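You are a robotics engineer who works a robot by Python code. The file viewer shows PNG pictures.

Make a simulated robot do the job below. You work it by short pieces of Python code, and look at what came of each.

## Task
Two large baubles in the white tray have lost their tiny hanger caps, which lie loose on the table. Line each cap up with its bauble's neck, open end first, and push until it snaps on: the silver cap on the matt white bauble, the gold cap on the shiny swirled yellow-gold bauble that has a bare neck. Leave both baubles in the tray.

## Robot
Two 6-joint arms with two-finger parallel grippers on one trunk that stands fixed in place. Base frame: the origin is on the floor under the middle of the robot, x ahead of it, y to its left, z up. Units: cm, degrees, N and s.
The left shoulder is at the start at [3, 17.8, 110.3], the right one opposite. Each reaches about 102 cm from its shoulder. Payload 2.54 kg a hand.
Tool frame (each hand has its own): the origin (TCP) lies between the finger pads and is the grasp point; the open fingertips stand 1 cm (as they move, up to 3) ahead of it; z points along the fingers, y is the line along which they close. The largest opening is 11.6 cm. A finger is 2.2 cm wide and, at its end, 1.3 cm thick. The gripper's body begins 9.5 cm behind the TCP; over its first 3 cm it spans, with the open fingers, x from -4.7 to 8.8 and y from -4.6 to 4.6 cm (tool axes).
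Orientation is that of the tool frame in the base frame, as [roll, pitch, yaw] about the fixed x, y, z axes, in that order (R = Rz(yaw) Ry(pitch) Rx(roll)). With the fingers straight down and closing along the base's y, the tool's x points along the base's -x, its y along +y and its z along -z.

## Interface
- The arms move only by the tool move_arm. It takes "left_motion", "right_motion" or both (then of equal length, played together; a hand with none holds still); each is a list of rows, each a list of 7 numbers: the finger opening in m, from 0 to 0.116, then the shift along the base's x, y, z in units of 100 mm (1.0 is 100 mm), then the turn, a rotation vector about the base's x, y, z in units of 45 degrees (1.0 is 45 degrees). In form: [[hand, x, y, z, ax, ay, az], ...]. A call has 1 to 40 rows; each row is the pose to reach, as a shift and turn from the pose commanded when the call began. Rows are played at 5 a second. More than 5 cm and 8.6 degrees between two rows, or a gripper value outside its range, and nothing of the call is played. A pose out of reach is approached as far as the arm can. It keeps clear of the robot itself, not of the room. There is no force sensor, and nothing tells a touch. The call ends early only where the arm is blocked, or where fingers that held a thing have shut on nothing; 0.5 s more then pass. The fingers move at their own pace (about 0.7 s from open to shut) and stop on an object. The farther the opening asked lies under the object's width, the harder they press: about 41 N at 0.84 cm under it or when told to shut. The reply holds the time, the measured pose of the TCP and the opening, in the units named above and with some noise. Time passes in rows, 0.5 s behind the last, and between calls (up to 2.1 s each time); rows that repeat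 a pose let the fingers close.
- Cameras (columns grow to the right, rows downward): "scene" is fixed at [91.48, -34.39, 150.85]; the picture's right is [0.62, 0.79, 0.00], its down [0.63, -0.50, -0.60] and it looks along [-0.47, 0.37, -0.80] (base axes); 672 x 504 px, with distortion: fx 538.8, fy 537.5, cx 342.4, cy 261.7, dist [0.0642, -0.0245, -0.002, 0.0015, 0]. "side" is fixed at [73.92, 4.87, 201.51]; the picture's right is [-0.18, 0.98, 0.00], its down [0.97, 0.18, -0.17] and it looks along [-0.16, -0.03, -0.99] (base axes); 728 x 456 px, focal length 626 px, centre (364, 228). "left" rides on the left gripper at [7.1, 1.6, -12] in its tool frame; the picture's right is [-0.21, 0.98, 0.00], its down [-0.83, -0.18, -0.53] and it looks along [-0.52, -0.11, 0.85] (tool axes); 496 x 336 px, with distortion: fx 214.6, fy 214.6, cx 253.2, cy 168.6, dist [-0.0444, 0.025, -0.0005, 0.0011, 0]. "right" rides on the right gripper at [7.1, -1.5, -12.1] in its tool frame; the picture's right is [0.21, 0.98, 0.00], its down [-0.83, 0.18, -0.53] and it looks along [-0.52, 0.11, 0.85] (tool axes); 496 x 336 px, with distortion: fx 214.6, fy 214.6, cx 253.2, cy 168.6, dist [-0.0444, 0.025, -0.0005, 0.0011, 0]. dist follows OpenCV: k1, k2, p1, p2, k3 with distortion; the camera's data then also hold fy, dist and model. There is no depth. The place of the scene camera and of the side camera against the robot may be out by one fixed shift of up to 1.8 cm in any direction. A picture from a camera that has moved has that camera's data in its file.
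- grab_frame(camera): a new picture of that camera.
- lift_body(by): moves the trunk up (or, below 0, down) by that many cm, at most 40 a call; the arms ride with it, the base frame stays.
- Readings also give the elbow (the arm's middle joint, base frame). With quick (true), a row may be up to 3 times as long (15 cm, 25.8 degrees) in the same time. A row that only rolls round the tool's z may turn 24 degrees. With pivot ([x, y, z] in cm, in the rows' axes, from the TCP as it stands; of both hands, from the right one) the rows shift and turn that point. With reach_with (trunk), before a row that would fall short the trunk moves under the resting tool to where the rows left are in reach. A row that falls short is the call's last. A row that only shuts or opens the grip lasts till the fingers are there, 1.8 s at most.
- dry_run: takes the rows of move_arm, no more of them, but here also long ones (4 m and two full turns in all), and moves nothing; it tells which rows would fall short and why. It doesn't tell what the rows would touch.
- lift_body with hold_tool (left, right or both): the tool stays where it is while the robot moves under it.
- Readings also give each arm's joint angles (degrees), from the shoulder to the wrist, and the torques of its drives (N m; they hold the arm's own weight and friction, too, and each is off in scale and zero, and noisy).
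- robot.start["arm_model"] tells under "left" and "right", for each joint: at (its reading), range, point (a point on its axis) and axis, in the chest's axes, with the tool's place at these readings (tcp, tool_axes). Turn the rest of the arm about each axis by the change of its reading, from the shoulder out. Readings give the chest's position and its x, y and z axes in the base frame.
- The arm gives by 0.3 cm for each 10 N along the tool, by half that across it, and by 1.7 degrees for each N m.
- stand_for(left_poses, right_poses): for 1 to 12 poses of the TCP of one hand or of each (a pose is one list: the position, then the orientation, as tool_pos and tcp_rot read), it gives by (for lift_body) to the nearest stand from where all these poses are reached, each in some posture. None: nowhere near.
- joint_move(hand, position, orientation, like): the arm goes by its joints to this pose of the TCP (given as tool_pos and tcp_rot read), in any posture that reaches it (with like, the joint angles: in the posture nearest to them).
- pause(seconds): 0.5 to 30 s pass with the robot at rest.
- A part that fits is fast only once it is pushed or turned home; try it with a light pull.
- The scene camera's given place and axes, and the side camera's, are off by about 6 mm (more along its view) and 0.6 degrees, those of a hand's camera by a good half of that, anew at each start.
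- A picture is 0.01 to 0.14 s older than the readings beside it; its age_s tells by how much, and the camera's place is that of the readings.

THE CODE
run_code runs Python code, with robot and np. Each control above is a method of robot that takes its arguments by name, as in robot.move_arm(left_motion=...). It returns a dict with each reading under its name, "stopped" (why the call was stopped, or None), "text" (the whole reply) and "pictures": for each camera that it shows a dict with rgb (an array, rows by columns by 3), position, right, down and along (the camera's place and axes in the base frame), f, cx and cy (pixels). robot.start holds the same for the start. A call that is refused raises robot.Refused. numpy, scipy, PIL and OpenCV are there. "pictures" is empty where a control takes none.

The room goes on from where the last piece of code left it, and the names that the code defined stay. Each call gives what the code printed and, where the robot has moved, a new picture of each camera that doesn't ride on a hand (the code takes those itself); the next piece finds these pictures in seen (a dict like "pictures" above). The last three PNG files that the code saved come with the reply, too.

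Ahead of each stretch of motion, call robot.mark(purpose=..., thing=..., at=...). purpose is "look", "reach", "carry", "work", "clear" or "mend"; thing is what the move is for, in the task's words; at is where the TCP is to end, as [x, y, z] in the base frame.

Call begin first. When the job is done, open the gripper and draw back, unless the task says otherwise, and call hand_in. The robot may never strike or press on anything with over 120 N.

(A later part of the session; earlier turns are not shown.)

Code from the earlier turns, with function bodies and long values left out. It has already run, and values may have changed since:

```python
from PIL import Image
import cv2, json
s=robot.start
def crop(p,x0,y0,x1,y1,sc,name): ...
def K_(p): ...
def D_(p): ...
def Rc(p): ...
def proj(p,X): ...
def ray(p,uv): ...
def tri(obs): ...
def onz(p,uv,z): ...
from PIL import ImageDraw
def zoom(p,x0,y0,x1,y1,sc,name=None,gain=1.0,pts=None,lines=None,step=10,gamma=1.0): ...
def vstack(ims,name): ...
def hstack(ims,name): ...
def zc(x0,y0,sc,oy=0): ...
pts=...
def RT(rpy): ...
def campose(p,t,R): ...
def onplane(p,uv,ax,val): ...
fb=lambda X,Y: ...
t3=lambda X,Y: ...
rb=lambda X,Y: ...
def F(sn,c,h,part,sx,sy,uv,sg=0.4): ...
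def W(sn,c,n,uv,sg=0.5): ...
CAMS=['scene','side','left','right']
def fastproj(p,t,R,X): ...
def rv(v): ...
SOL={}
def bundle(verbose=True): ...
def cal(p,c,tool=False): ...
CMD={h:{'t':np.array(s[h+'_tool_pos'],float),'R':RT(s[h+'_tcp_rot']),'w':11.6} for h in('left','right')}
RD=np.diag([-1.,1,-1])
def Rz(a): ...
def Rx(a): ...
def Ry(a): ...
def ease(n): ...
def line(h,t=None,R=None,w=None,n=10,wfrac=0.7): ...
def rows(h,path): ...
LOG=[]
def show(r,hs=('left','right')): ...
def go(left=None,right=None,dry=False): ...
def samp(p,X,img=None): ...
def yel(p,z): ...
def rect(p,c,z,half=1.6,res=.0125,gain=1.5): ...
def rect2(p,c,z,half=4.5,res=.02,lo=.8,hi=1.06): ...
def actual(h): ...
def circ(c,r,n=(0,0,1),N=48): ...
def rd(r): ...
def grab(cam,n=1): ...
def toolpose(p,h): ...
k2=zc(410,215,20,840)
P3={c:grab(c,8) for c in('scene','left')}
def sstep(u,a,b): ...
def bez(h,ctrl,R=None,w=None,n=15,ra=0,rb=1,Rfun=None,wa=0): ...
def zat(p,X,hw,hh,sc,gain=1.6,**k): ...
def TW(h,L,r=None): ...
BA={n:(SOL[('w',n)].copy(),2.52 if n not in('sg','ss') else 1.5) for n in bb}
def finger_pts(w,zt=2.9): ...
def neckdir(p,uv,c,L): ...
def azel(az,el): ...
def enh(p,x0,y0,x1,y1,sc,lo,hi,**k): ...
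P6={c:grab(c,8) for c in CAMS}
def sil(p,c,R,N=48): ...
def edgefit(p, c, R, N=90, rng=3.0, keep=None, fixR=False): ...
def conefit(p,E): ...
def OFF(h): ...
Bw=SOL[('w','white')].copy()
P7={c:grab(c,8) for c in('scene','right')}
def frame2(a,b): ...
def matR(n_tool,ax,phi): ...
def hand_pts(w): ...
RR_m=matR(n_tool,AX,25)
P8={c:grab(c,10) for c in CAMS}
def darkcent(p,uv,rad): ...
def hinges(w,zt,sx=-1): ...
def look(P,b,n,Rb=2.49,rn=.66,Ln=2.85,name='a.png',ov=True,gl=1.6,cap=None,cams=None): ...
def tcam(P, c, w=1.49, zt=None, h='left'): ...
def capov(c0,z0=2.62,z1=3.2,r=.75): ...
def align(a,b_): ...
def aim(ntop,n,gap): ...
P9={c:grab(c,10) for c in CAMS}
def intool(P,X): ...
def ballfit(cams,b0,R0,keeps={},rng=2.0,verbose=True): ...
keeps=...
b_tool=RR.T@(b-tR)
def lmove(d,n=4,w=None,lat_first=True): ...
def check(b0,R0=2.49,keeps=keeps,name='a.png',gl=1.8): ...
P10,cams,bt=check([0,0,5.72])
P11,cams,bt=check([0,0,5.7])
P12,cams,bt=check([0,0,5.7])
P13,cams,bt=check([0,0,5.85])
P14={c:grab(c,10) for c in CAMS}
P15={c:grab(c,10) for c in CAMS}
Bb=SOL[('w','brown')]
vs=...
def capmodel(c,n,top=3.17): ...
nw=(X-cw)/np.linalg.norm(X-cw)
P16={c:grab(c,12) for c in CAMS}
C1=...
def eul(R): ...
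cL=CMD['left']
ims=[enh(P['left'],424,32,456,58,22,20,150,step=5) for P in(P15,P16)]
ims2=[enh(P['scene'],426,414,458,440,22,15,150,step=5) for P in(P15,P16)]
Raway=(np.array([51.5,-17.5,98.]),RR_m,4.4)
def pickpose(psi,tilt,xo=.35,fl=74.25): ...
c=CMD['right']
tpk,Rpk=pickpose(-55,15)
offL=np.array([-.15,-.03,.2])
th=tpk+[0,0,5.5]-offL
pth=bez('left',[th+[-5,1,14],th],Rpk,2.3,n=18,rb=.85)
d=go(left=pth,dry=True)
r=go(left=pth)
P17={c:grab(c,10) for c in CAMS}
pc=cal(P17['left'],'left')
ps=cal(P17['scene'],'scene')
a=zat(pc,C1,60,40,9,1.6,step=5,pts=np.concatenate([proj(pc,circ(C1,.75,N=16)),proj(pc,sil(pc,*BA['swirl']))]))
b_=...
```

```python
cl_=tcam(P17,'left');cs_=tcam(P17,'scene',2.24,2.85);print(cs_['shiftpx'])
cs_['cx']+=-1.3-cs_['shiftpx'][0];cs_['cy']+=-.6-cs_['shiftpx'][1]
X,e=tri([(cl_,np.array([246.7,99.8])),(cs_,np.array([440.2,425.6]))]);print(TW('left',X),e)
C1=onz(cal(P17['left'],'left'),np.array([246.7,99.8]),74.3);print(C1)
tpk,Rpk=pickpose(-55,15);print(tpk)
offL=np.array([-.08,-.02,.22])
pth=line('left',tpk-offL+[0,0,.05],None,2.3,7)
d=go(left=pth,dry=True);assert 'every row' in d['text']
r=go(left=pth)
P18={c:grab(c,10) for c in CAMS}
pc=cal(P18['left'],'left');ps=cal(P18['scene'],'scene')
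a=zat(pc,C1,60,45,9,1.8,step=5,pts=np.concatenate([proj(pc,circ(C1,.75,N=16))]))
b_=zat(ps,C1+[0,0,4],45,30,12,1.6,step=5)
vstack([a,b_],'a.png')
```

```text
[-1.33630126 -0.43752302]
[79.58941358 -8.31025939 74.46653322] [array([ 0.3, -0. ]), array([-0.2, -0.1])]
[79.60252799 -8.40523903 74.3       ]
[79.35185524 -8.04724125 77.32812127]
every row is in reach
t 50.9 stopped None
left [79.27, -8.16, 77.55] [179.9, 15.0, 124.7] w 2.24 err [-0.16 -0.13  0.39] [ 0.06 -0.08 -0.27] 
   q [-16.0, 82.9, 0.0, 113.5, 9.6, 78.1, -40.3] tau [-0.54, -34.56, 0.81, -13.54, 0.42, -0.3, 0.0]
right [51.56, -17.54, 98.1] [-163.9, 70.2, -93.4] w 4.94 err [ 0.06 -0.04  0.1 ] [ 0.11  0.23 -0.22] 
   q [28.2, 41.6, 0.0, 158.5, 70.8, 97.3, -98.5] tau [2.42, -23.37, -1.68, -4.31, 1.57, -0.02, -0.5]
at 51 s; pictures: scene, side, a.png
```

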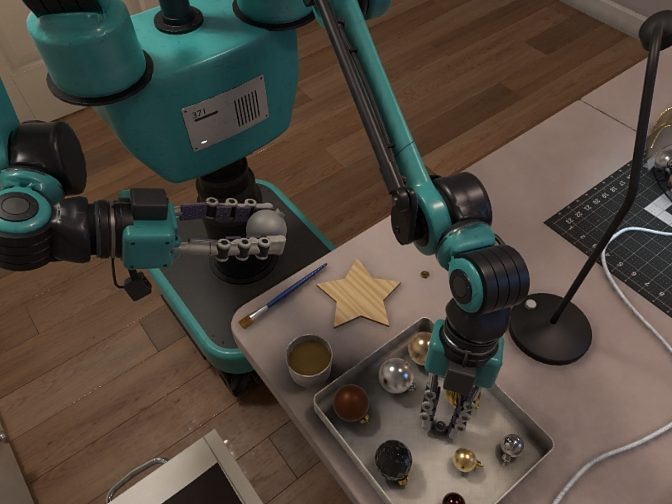

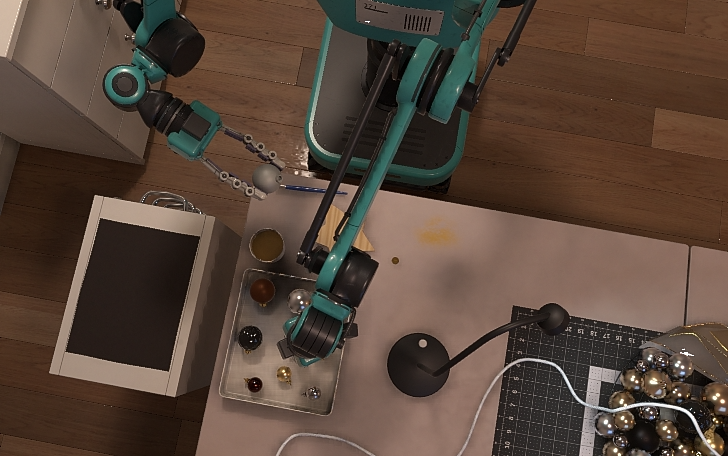

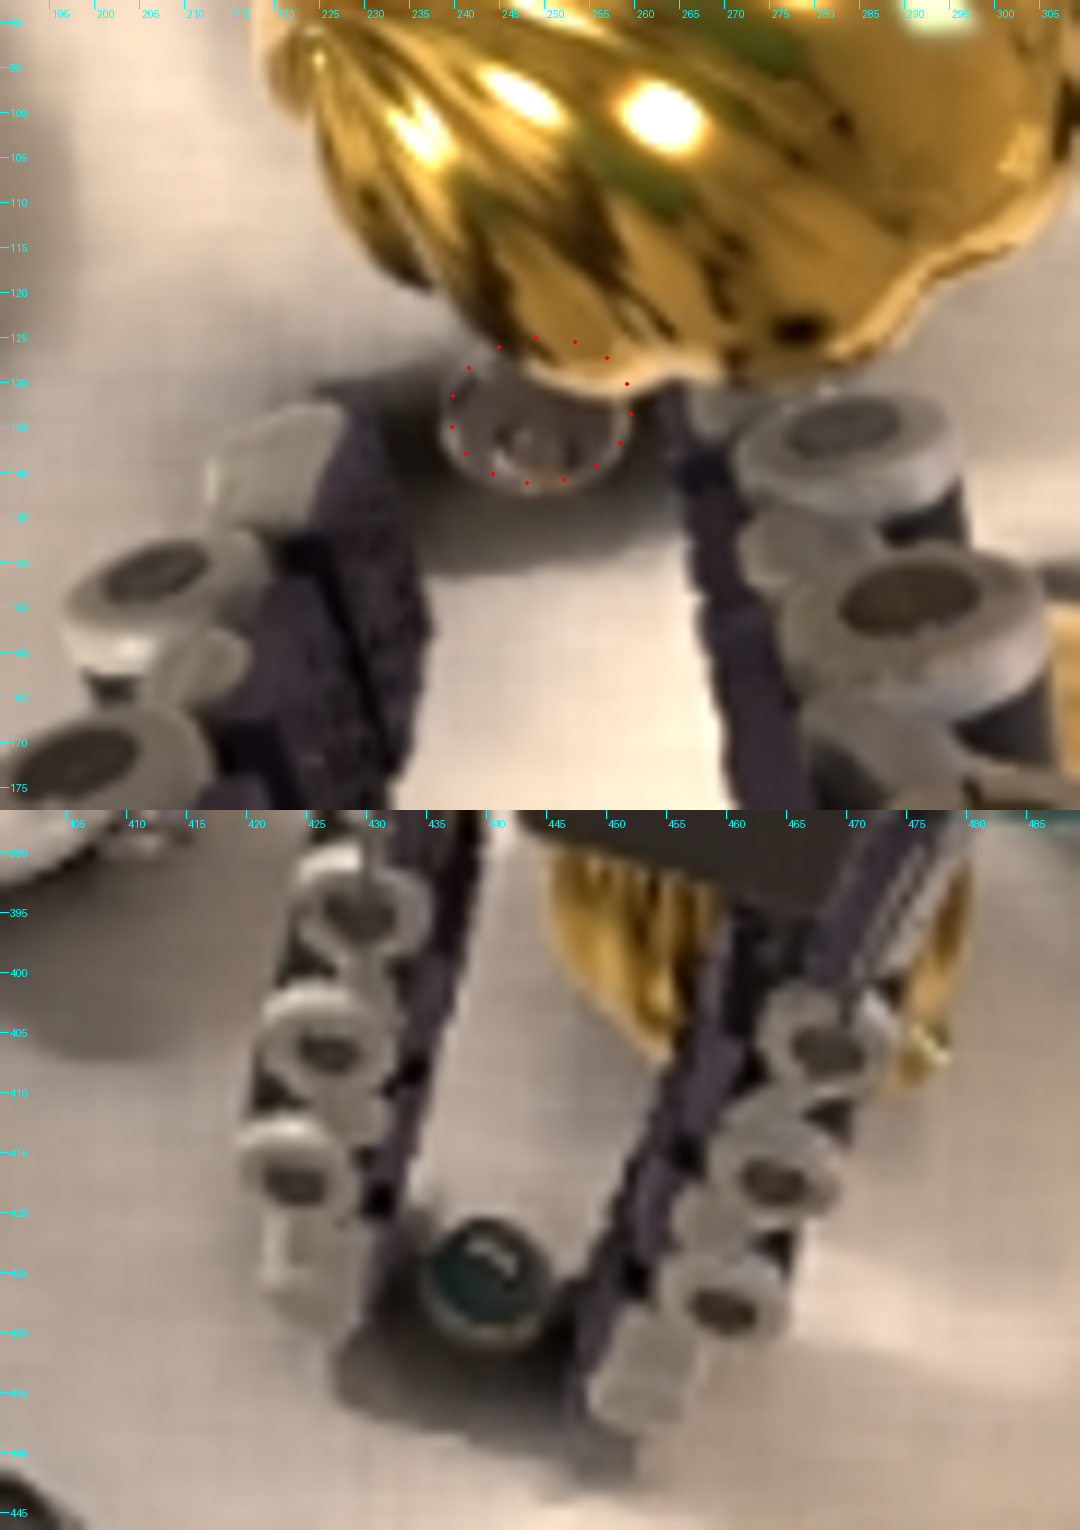

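```python
cl_=tcam(P18,'left');cs_=tcam(P18,'scene',2.24,2.85);print(cs_['shiftpx'],SOL[('zt',2.5)],SOL['geo'])
X,e=tri([(cl_,np.array([249.2,133.8])),(cs_,np.array([440.2,425.6]))]);print(X,TW('left',X),e,'edge',TW('left',[1.07,0,2.85]))
cl_=tcam(P3,'left');p=cal(P3['scene'],'scene');t,R=P3['scene']['rd']['left'];cs_=campose(p,R.T@(p['position']-t),R.T@Rc(p))
U=proj(cs_,hinges(2.47,2.85));dd=np.mean([np.array(k2(317,1212))-U[0],np.array(k2(343,1029))-U[1],np.array(k2(899,1304))-U[3],np.array(k2(957,1124))-U[4]],0);print(dd);cs_['cx']+=dd[0];cs_['cy']+=dd[1]
X,e=tri([(cl_,np.array([249.3,142.7])),(cs_,np.array(pts['silver']['scene']))]);print('first pick',X,e)
```

```text
[-0.36457064 -0.76682068] [2.86579224] [1.07547156 1.16189919 1.29627776 2.63536901 5.07196497 7.48943473]
[0.48041117 0.09266973 3.13506692] [79.54841436 -8.38968576 74.39757917] [array([-0.1,  0. ]), array([0., 0.])] edge [79.10563543 -7.91388973 74.52017921]
[0.71009692 0.13753914]
first pick [-0.06641175 -0.04970887  2.78917631] [array([-0.4,  0. ]), array([0.2, 0.1])]
at 51 s; pictures: none, as the robot has not moved
```

```python
c=CMD['left'];t_=c['t']+[0,0,-.2]+c['R']@[0.05,0.08,0]
pth=[(t_,c['R'],2.3),(t_,c['R'],0.6)]
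d=go(left=pth,dry=True);assert 'every row' in d['text']
r=go(left=pth)
P19={c:grab(c,10) for c in CAMS}
pc=cal(P19['left'],'left');ps=cal(P19['scene'],'scene')
a=zat(pc,C1,60,35,9,1.8,step=5)
b_=zat(ps,C1+[0,0,4],45,30,12,1.6,step=5)
vstack([a,b_],'a.png')
```

```text
every row is in reach
t 51.6 stopped None
left [79.16, -8.06, 77.54] [179.7, 15.4, 124.7] w 0.84 err [-0.31 -0.12  0.59] [-0.16 -0.47 -0.22] 
   q [-15.8, 82.6, 0.0, 114.2, 9.8, 77.8, -40.5] tau [0.05, -33.78, 0.87, -12.74, 0.39, -0.39, -0.04]
right [51.52, -17.53, 98.12] [-163.9, 70.1, -93.3] w 4.94 err [ 0.02 -0.03  0.12] [ 0.01  0.23 -0.12] 
   q [28.2, 41.6, 0.0, 158.6, 70.8, 97.3, -98.4] tau [2.41, -23.39, -1.84, -4.39, 1.58, -0.14, -0.49]
at 52 s; pictures: scene, side, a.png
```

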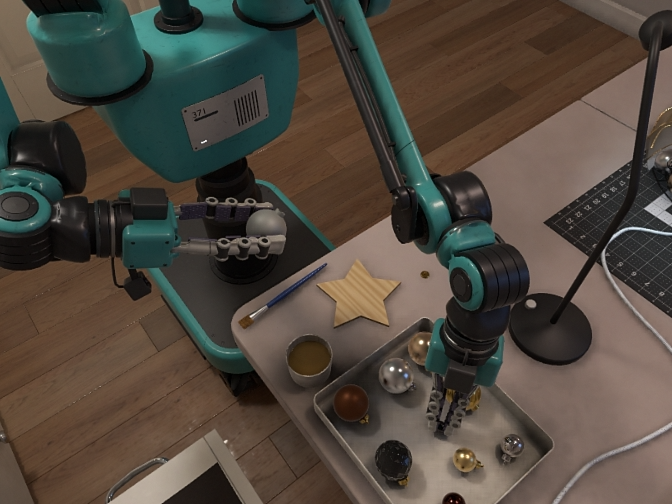

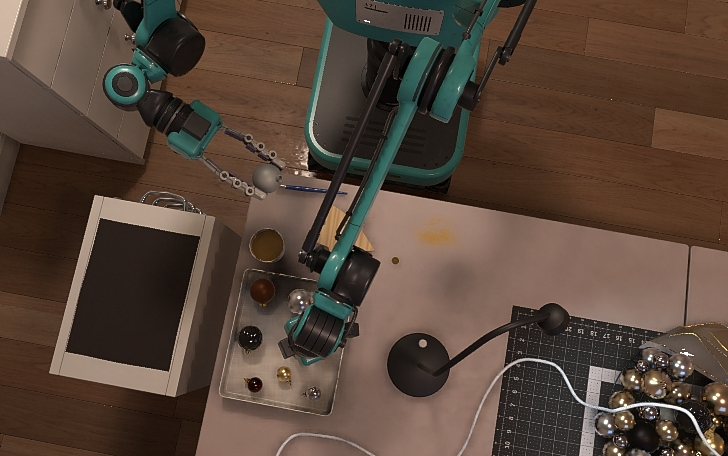

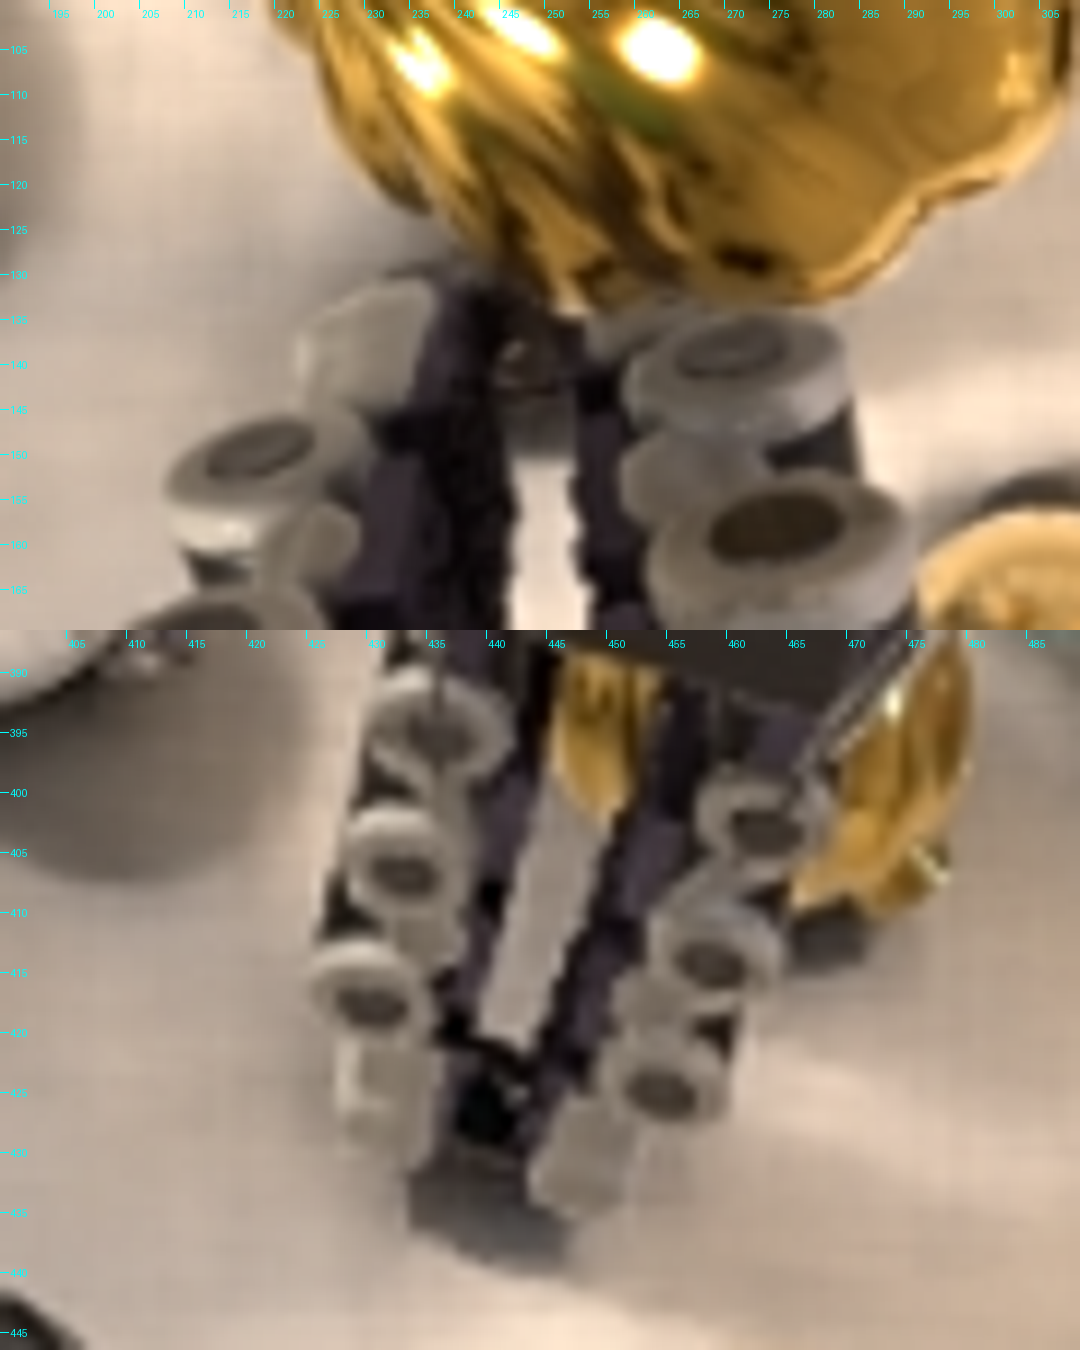

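```python
ims=[];ims2=[]
for nm,P in(('P10',P10),('P11',P11),('P12',P12),('P13',P13),('P14',P14)):
    cm={c:cal(P[c],c) for c in('scene','side')}
    t,R=P['right']['rd']['right'];cw=ballfit(cm,t+R@b_tool,2.49,keeps,verbose=False)
    print(nm,cw.round(3),[proj(cm[c],cw)[0].round(2) for c in cm])
    for c,L in(('scene',ims),('side',ims2)):
        p=cm[c];v=cw-p['position'];v/=np.linalg.norm(v);e1=np.cross(v,nw);e1/=np.linalg.norm(e1)
        A,B=np.meshgrid(np.arange(-1.2,1.2,.008),np.arange(4.6,1.6,-.008));X=cw+A[...,None]*e1+B[...,None]*nw
        uv=fastproj(p,p['position'],Rc(p),X).astype(np.float32);a=cv2.remap(p['rgbf'].astype(np.float32),uv[...,0],uv[...,1],cv2.INTER_CUBIC)
        im=Image.fromarray(np.clip(a*1.7,0,255).astype(np.uint8));d=ImageDraw.Draw(im)
        for z in(2.5,3.2,4.0): d.line([0,(4.6-z)/.008,300,(4.6-z)/.008],fill=(0,255,0))
        L.append(im)
vstack([hstack(ims,None),hstack(ims2,None)],'a.png')
hstack([zoom(P['left'],234,124,266,160,10,None,1.3,step=5) for P in(P9,P10,P11,P12,P13)],'b.png')
```

```text
P10 [51.908 -3.36  98.012] [array([347.35, 179.69]), array([342.16, 190.58])]
P11 [51.884 -3.54  97.902] [array([346.17, 180.78]), array([341.16, 190.41])]
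P12 [51.945 -3.817 97.806] [array([344.8 , 182.49]), array([339.49, 190.59])]
P13 [51.939 -3.27  98.081] [array([348.03, 179.15]), array([342.65, 190.76])]
P14 [51.9   -3.357 98.002] [array([347.33, 179.7 ]), array([342.2 , 190.55])]
at 52 s; pictures: a.png, b.png
```

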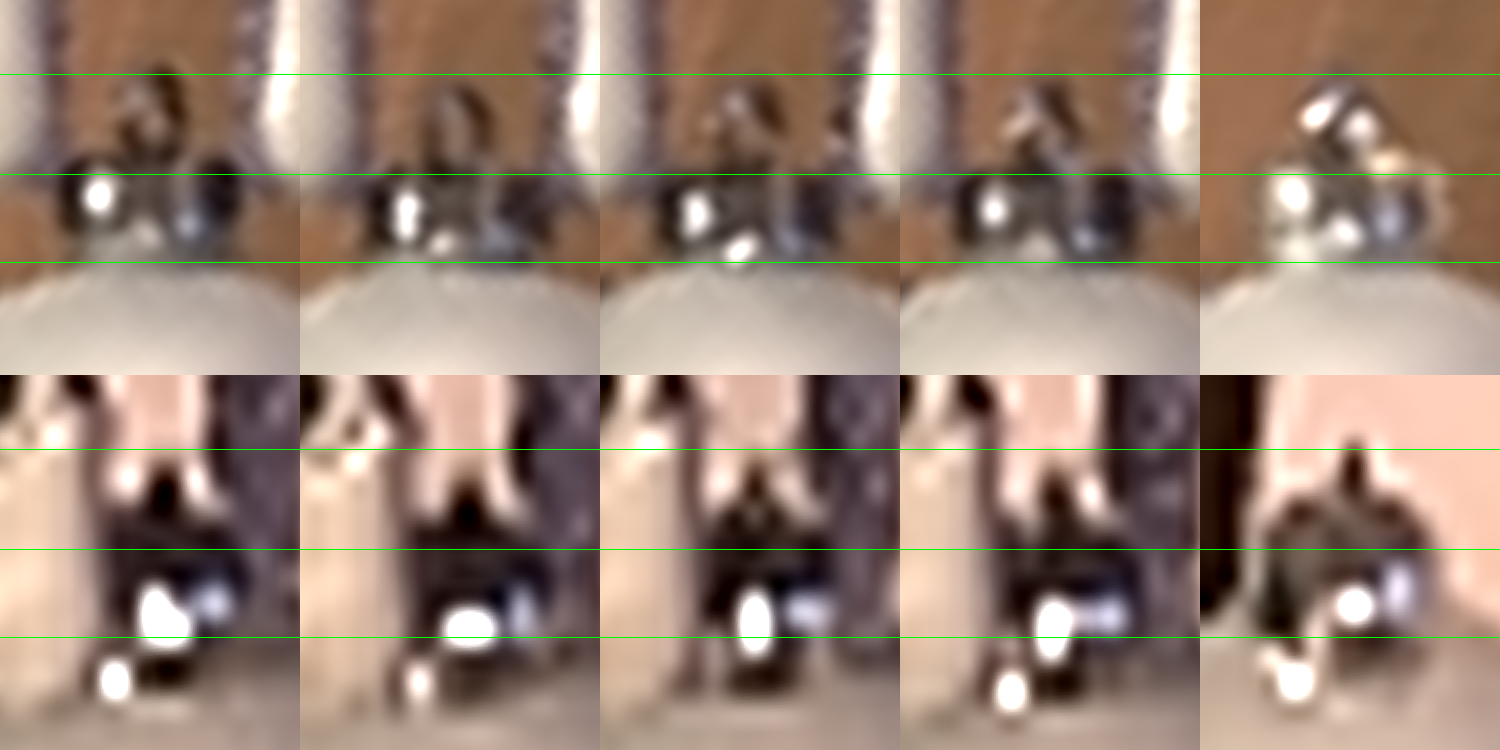

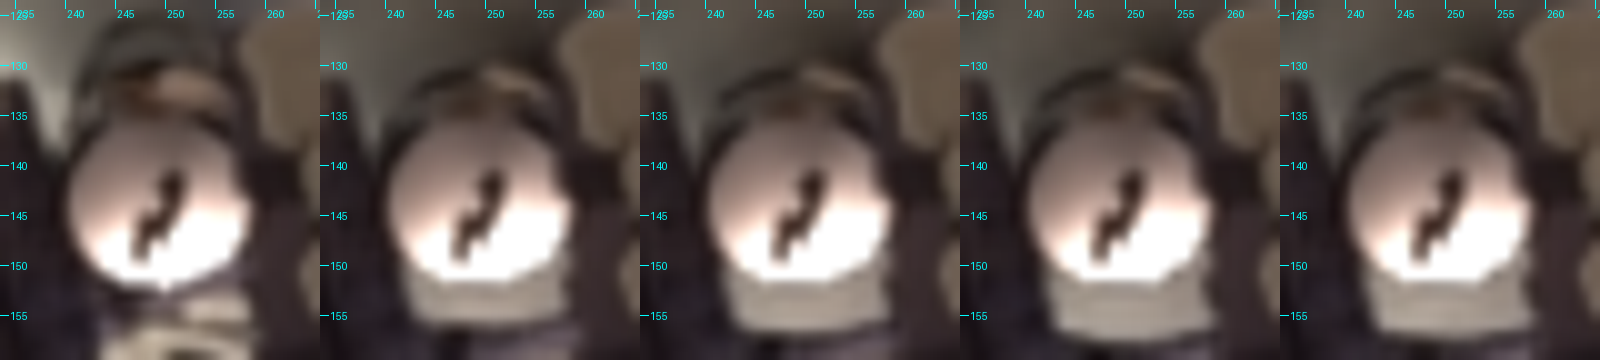

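```python
c=CMD['left']
robot.mark(purpose='mend',thing='silver cap',at=list(map(float,tpk)))
r=go(left=[(c['t'],c['R'],2.3)])
assert r['left_width']>2
r=go(left=line('left',c['t']+[0,0,1.1],None,2.3,2))
o0={h:OFF(h) for h in CMD}
r=robot.lift_body(by=-7,hold_tool='both');LOG.append(r);print(r['text']);show(r)
P20={c:grab(c,10) for c in CAMS}
pc=cal(P20['left'],'left');ps=cal(P20['scene'],'scene')
a=zat(pc,C1,60,35,9,1.8,step=5,pts=proj(pc,circ(C1,.75,N=16)))
b_=zat(ps,C1+[0,0,4],45,30,12,1.6,step=5)
vstack([a,b_],'a.png')
```

```text
t 52.4 stopped None
left [79.1, -8.07, 77.51] [179.8, 15.3, 124.7] w 2.31 err [-0.37 -0.13  0.56] [-0.14 -0.33 -0.25] 
   q [-15.8, 82.7, 0.0, 114.0, 9.7, 77.9, -40.4] tau [-0.31, -34.89, 0.95, -13.14, 0.39, -0.42, -0.01]
right [51.57, -17.54, 98.1] [-163.9, 70.1, -93.3] w 4.94 err [ 0.07 -0.04  0.1 ] [ 0.01  0.23 -0.12] 
   q [28.2, 41.6, 0.0, 158.5, 70.8, 97.3, -98.4] tau [2.45, -24.41, -1.61, -4.32, 1.57, -0.05, -0.51]
t 53.3 stopped None
left [79.09, -7.98, 78.62] [179.8, 15.3, 124.7] w 2.31 err [-0.38 -0.04  0.57] [-0.14 -0.33 -0.25] 
   q [-15.8, 81.2, 0.0, 113.7, 9.7, 77.9, -40.5] tau [0.21, -35.27, 0.69, -13.79, 0.47, -0.36, -0.08]
right [51.56, -17.54, 98.1] [-163.8, 70.2, -93.4] w 4.94 err [ 0.06 -0.04  0.1 ] [ 0.11  0.19 -0.32] 
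   q [28.2, 41.6, 0.0, 158.6, 70.8, 97.3, -98.5] tau [2.59, -24.11, -1.55, -4.39, 1.52, -0.1, -0.52]
clock: 55.0
left_tool_pos: [79.17, -8.04, 78.64]
left_tcp_rot: [179.8, 15.3, 124.7]
left_width: 2.31
left_joint angles: [-15.9, 74.0, 0.0, 108.7, 9.7, 77.9, -40.4]
left_joint torques: [0.01, -35.05, 0.68, -13.69, 0.5, -0.39, -0.04]
left_elbow: [35.76, 8.51, 113.2]
right_tool_pos: [51.55, -17.69, 98.2]
right_tcp_rot: [-163.9, 70.2, -93.4]
right_width: 4.94
right_joint angles: [28.2, 30.2, 0.0, 147.3, 70.8, 97.3, -98.5]
right_joint torques: [2.83, -21.79, -1.63, -5.59, 1.62, -0.15, -0.5]
right_elbow: [18.68, -26.06, 134.22]
trunk travel left (down, up): [-8.1, 45.9]
chest position: [0.48, -0.15, 103.25]
chest axes: [[1.0, 0.0, -0.0036], [0.0, 1.0, 0.0012], [0.0036, -0.0012, 1.0]]
t 55.0 stopped None
left [79.17, -8.04, 78.64] [179.8, 15.3, 124.7] w 2.31 err [-0.3  -0.1   0.59] [-0.14 -0.33 -0.25] 
   q [-15.9, 74.0, 0.0, 108.7, 9.7, 77.9, -40.4] tau [0.01, -35.05, 0.68, -13.69, 0.5, -0.39, -0.04]
right [51.55, -17.69, 98.2] [-163.9, 70.2, -93.4] w 4.94 err [ 0.05 -0.19  0.2 ] [ 0.11  0.23 -0.22] 
   q [28.2, 30.2, 0.0, 147.3, 70.8, 97.3, -98.5] tau [2.83, -21.79, -1.63, -5.59, 1.62, -0.15, -0.5]
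at 55 s; pictures: scene, side, a.png
```

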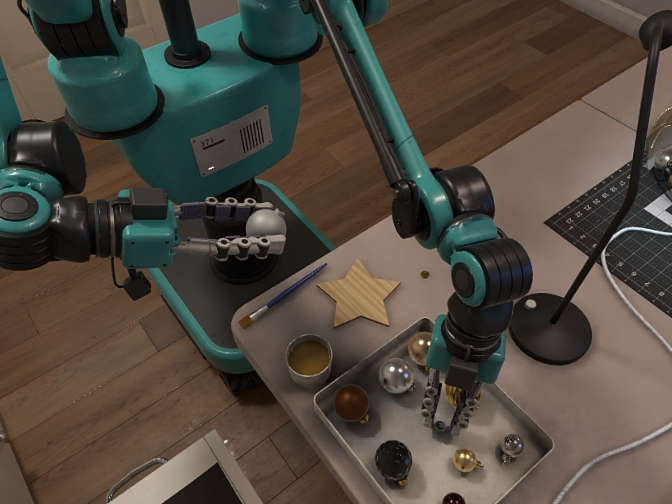

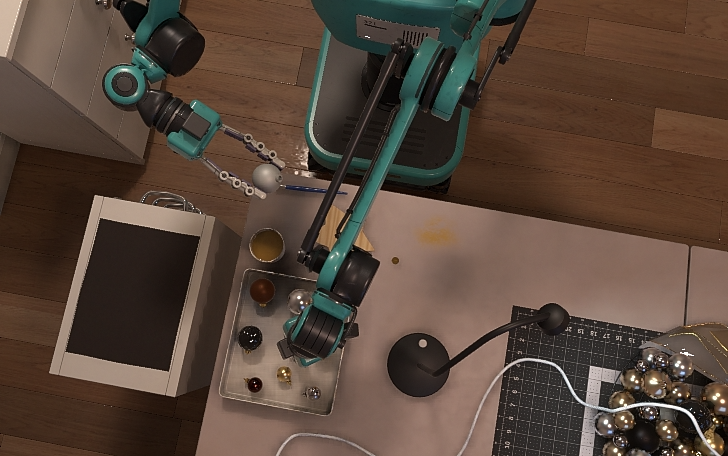

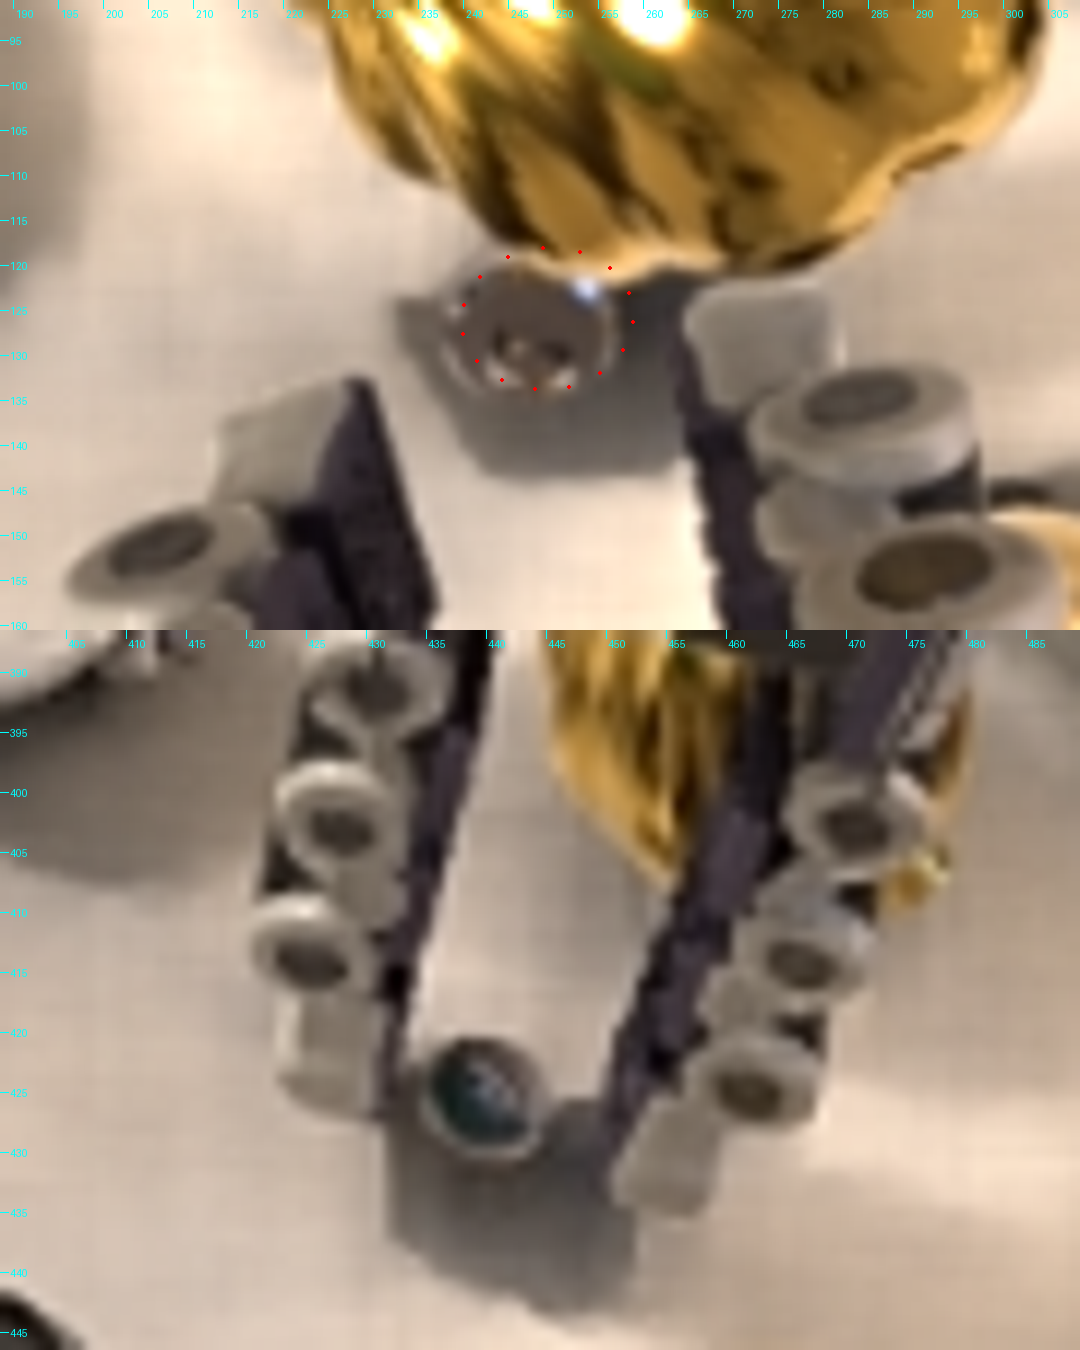

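```python
t,R=rd(LOG[-1])['left'];CMD['left']['t']=t.copy();CMD['left']['R']=R.copy()
cl_=tcam(P20,'left');cs_=tcam(P20,'scene',2.31,2.85);print(cs_['shiftpx'])
X,e=tri([(cl_,np.array([247.6,126.6])),(cs_,np.array([439.8,425.6]))]);C1=TW('left',X);print(X,C1,e)
rad=np.array([np.cos(np.radians(-17)),np.sin(np.radians(-17)),0])
for psi in(-44,-48):
  for tilt in(7,8,9,10,11,12):
    t,R=pickpose(psi,tilt,xo=.5,fl=74.28);X=t+finger_pts(2.3)@R.T
    cl={n_:(np.linalg.norm(X-c_-[.15,0,.1],axis=1).min()-r_).round(2) for n_,(c_,r_) in BA.items() if n_!='white'}
    k=sorted(cl,key=cl.get)[:1]
    o=robot.dry_run(left_motion=rows('left',[(t+rad*1.5,R,2.3)]))
    print(psi,tilt,[(q,float(cl[q])) for q in k],o['text'][:170])
```

```text
[0.02067195 0.09549474]
[ 0.68054603 -0.01667999  4.15528287] [79.41872316 -8.40302291 74.45238158] [array([-0.3,  0. ]), array([0.2, 0.1])]
-44 7 [('swirl', 0.79)] left hand would fall short: row 1 (row 1: joint 2 at its end (1 is at the shoulder); short by 1.1 cm and 6.0 degrees; no clear posture reaches the last pose from here; it
-44 8 [('swirl', 0.74)] left hand would fall short: row 1 (row 1: joint 2 at its end (1 is at the shoulder); short by 1.0 cm and 5.0 degrees; no clear posture reaches the last pose from here; it
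-44 9 [('swirl', 0.68)] left hand would fall short: row 1 (row 1: joint 2 at its end (1 is at the shoulder); short by 0.8 cm and 3.0 degrees; no clear posture reaches the last pose from here; it
-44 10 [('swirl', 0.63)] left hand would fall short: row 1 (row 1: joint 2 at its end (1 is at the shoulder); short by 0.6 cm and 3.0 degrees; no clear posture reaches the last pose from here; it
-44 11 [('swirl', 0.57)] left hand would fall short: row 1 (row 1: joint 2 at its end (1 is at the shoulder); short by 0.4 cm and 2.0 degrees; the last pose is in reach with the trunk moved by -5
-44 12 [('swirl', 0.51)] every row is in reach
-48 7 [('swirl', 0.98)] left hand would fall short: row 1 (row 1: joint 2 at its end (1 is at the shoulder); short by 1.2 cm and 5.0 degrees; no clear posture reaches the last pose from here; it
-48 8 [('swirl', 0.92)] left hand would fall short: row 1 (row 1: joint 2 at its end (1 is at the shoulder); short by 1.0 cm and 4.0 degrees; no clear posture reaches the last pose from here; it
-48 9 [('swirl', 0.87)] left hand would fall short: row 1 (row 1: joint 2 at its end (1 is at the shoulder); short by 0.9 cm and 3.0 degrees; no clear posture reaches the last pose from here; it
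-48 10 [('swirl', 0.81)] left hand would fall short: row 1 (row 1: joint 2 at its end (1 is at the shoulder); short by 0.7 cm and 2.0 degrees; no clear posture reaches the last pose from here; it
-48 11 [('swirl', 0.76)] left hand would fall short: row 1 (row 1: joint 2 at its end (1 is at the shoulder); short by 0.5 cm and 1.0 degrees; the last pose is in reach with the trunk moved by -5
-48 12 [('swirl', 0.7)] every row is in reach
at 55 s; pictures: scene, side
```

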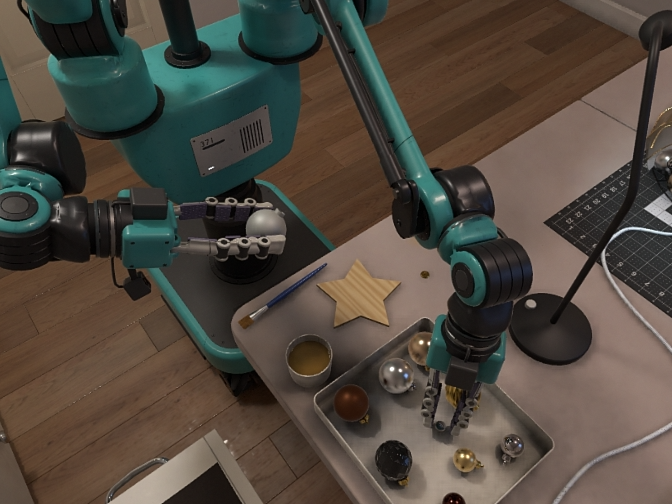

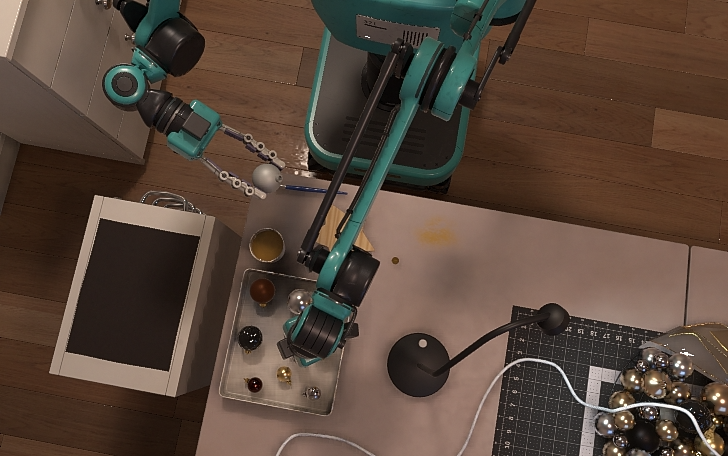

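```python
am=s['arm_model']['left'];pp=np.array(am['point']);L1=np.linalg.norm(pp[3]-pp[1]);L2=np.linalg.norm(pp[4]-pp[3]);print(L1,L2)
def ik24(h,t,R):
    r_=LOG[-1];A=np.array(r_['chest axes']);w=A@(t-24.5*R[:,2]-np.array(r_['chest position']))-np.array(s['arm_model'][h]['point'][1])
    w=w+np.array([.0027*w[2],0,-.0027*w[0]])
    rr=np.hypot(w[0],w[1])-10;D=np.hypot(rr,w[2])
    if D>L1+L2: return None
    a=np.arctan2(rr,w[2]);return np.degrees([a-np.arccos((L1**2+D*D-L2**2)/(2*L1*D)),a+np.arccos((L2**2+D*D-L1**2)/(2*L2*D))]).round(1)
print(ik24('left',*rd(LOG[-1])['left']),ik24('right',*rd(LOG[-1])['right']))
for psi in(-42,-45):
  for tilt in(7,7.5,8,8.5,9,9.5,10):
    t,R=pickpose(psi,tilt,xo=.55,fl=74.15);print(psi,tilt,ik24('left',t,R),robot.dry_run(left_motion=rows('left',[(t,R,2.3)]))['text'][:130])
```

```text
35.35942872841698 32.63972732729243
[ 74.8 108.5] [ 30.7 147.5]
-42 7 None left hand would fall short: row 1 (row 1: joint 2 at its end (1 is at the shoulder); short by 0.3 cm and 3.0 degrees; no clear pos
-42 7.5 [87.6 95.9] every row is in reach
-42 8 [85.6 98. ] every row is in reach
-42 8.5 [84.2 99.6] every row is in reach
-42 9 [ 83. 101.] every row is in reach
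-42 9.5 [ 82.  102.1] every row is in reach
-42 10 [ 81.1 103.2] every row is in reach
-45 7 None left hand would fall short: row 1 (row 1: joint 2 at its end (1 is at the shoulder); short by 0.4 cm and 3.0 degrees; no clear pos
-45 7.5 [88.4 95. ] every row is in reach
-45 8 [86.2 97.4] every row is in reach
-45 8.5 [84.7 99.1] every row is in reach
-45 9 [ 83.5 100.5] every row is in reach
-45 9.5 [ 82.4 101.7] every row is in reach
-45 10 [ 81.5 102.8] every row is in reach
at 55 s; pictures: scene, side
```

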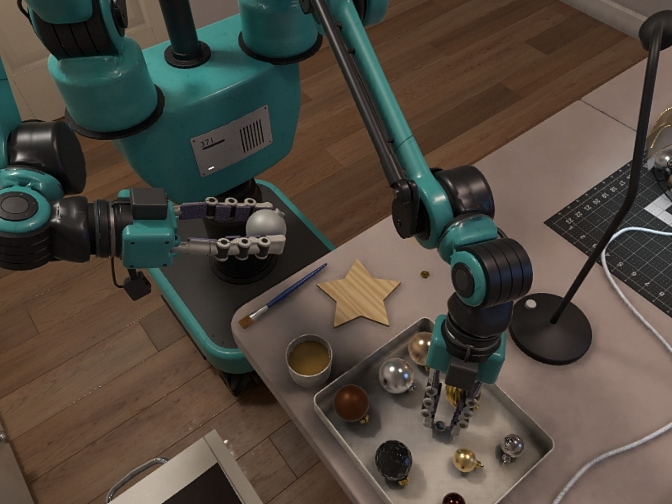

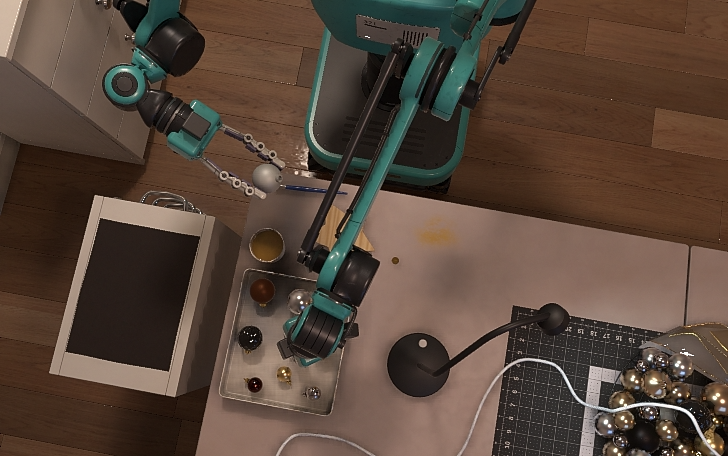

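```python
tpk,Rpk=pickpose(-43,9.7,xo=.6,fl=74.2)
r=go(left=line('left',tpk,Rpk,2.3,5))
def capview(w,uvs=None):
    P={c:grab(c,10) for c in CAMS}
    pc=cal(P['left'],'left');ps=cal(P['scene'],'scene')
    a=zat(pc,C1,45,28,12,2,step=5,pts=proj(pc,circ(C1,.75,N=16)))
    b_=zat(ps,C1+[0,0,3],45,28,12,1.8,step=5)
    vstack([a,b_],'a.png');print('edge',TW('left',[1.07,0,2.85]));return P
P21=capview(2.3)
```

```text
t 56.5 stopped None
left [79.34, -8.43, 77.47] [180.0, 9.6, 137.1] w 2.31 err [-0.15  0.04  0.23] [0.07 0.07 0.1 ] 
   q [-17.7, 80.8, 0.0, 102.6, 4.1, 81.3, -25.5] tau [-0.73, -31.73, 0.73, -11.22, 0.19, -0.26, 0.11]
right [51.37, -17.59, 98.16] [-163.8, 70.2, -93.3] w 4.94 err [-0.13 -0.09  0.16] [ 0.11  0.19 -0.22] 
   q [28.1, 30.4, 0.0, 147.5, 70.8, 97.2, -98.4] tau [2.16, -21.58, -1.68, -5.41, 1.6, -0.19, -0.44]
edge [78.91532669 -8.03536921 74.48146874]
at 56 s; pictures: scene, side, a.png
```

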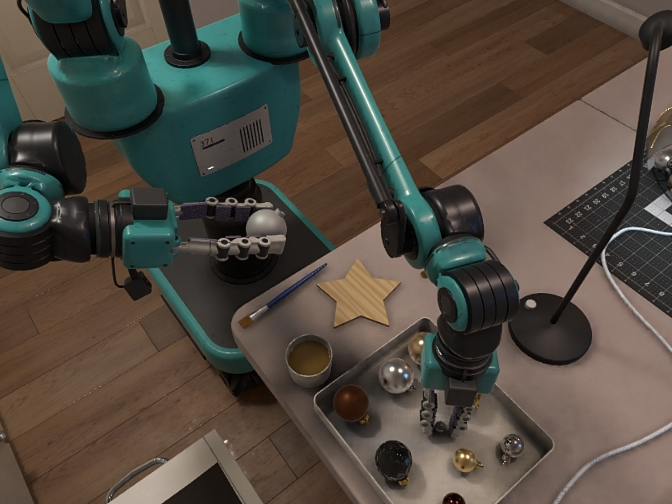

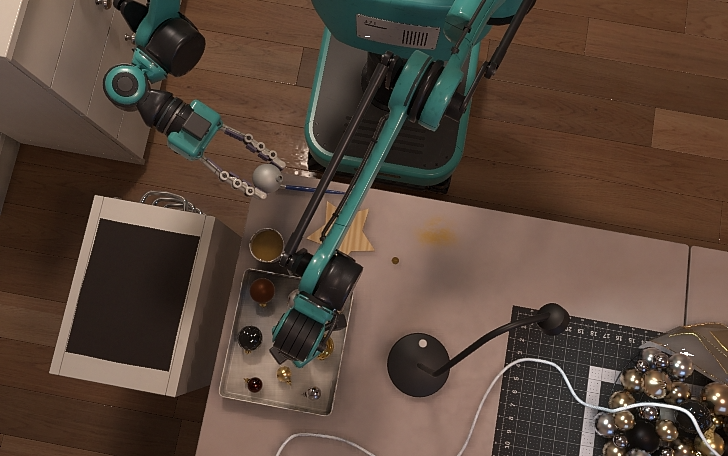

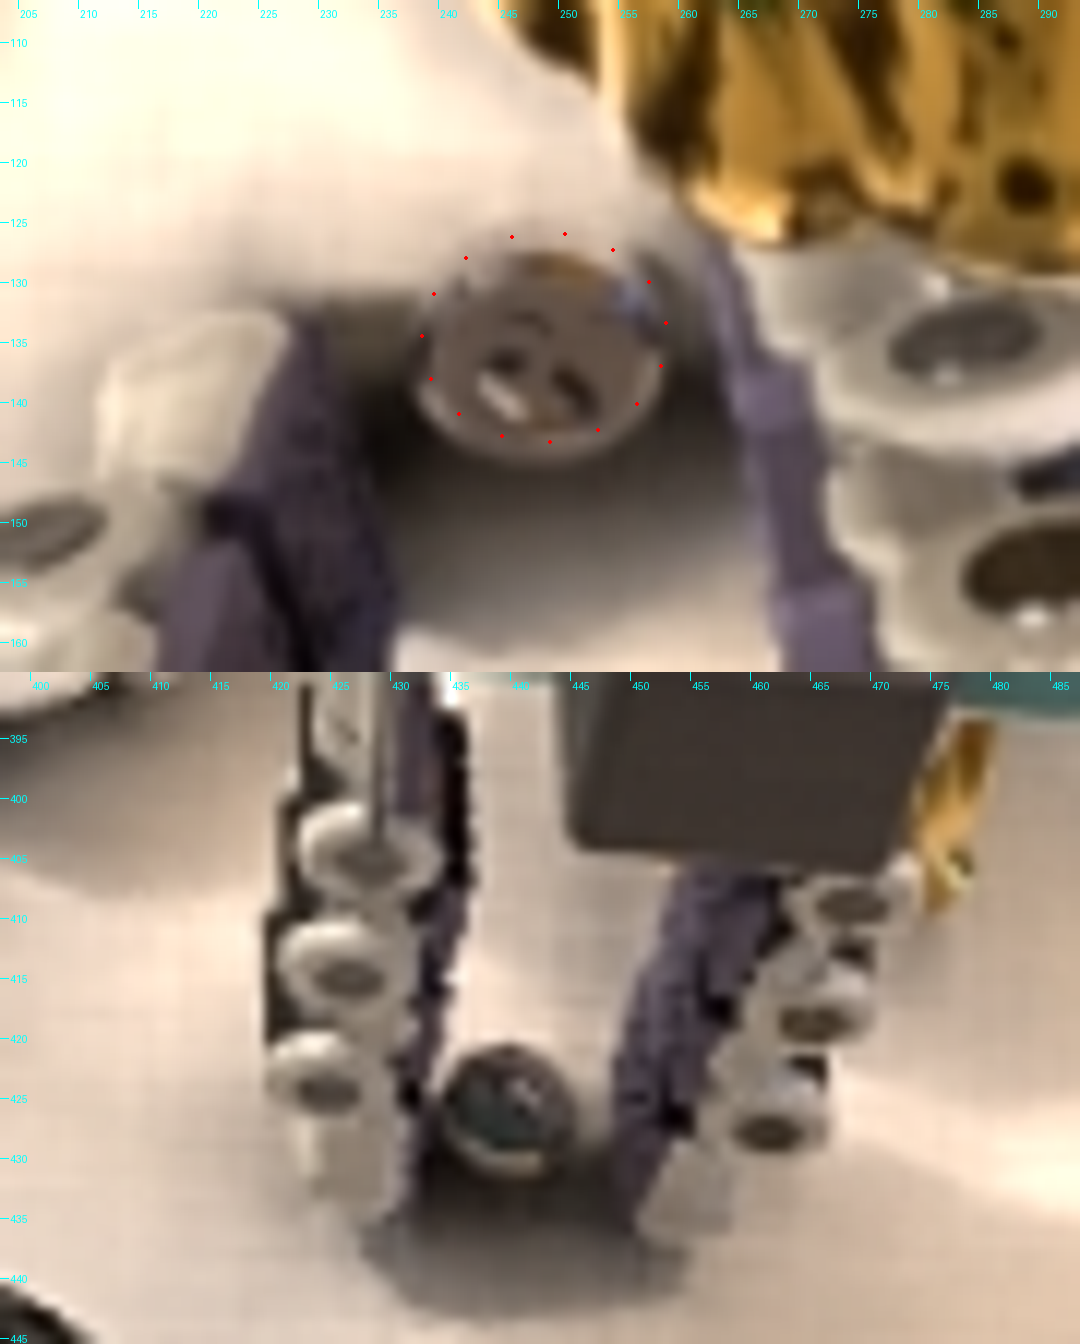

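```python
c=CMD['left']
r=go(left=[(c['t'],c['R'],1.05)])
P22=capview(1.49)
```

```text
t 57.4 stopped None
left [79.36, -8.44, 77.46] [-180.0, 9.5, 137.2] w 1.46 err [-0.13  0.03  0.22] [0.14 0.15 0.2 ] 
   q [-17.7, 80.9, 0.0, 102.6, 4.1, 81.3, -25.4] tau [-0.21, -32.57, 0.65, -11.83, 0.2, 0.02, 0.06]
right [51.39, -17.58, 98.14] [-163.9, 70.2, -93.4] w 4.94 err [-0.11 -0.08  0.14] [ 0.11  0.23 -0.22] 
   q [28.1, 30.4, 0.0, 147.5, 70.8, 97.2, -98.4] tau [2.24, -22.18, -1.65, -5.55, 1.55, -0.1, -0.51]
edge [78.93081211 -8.04256766 74.4724851 ]
at 57 s; pictures: scene, side, a.png
```

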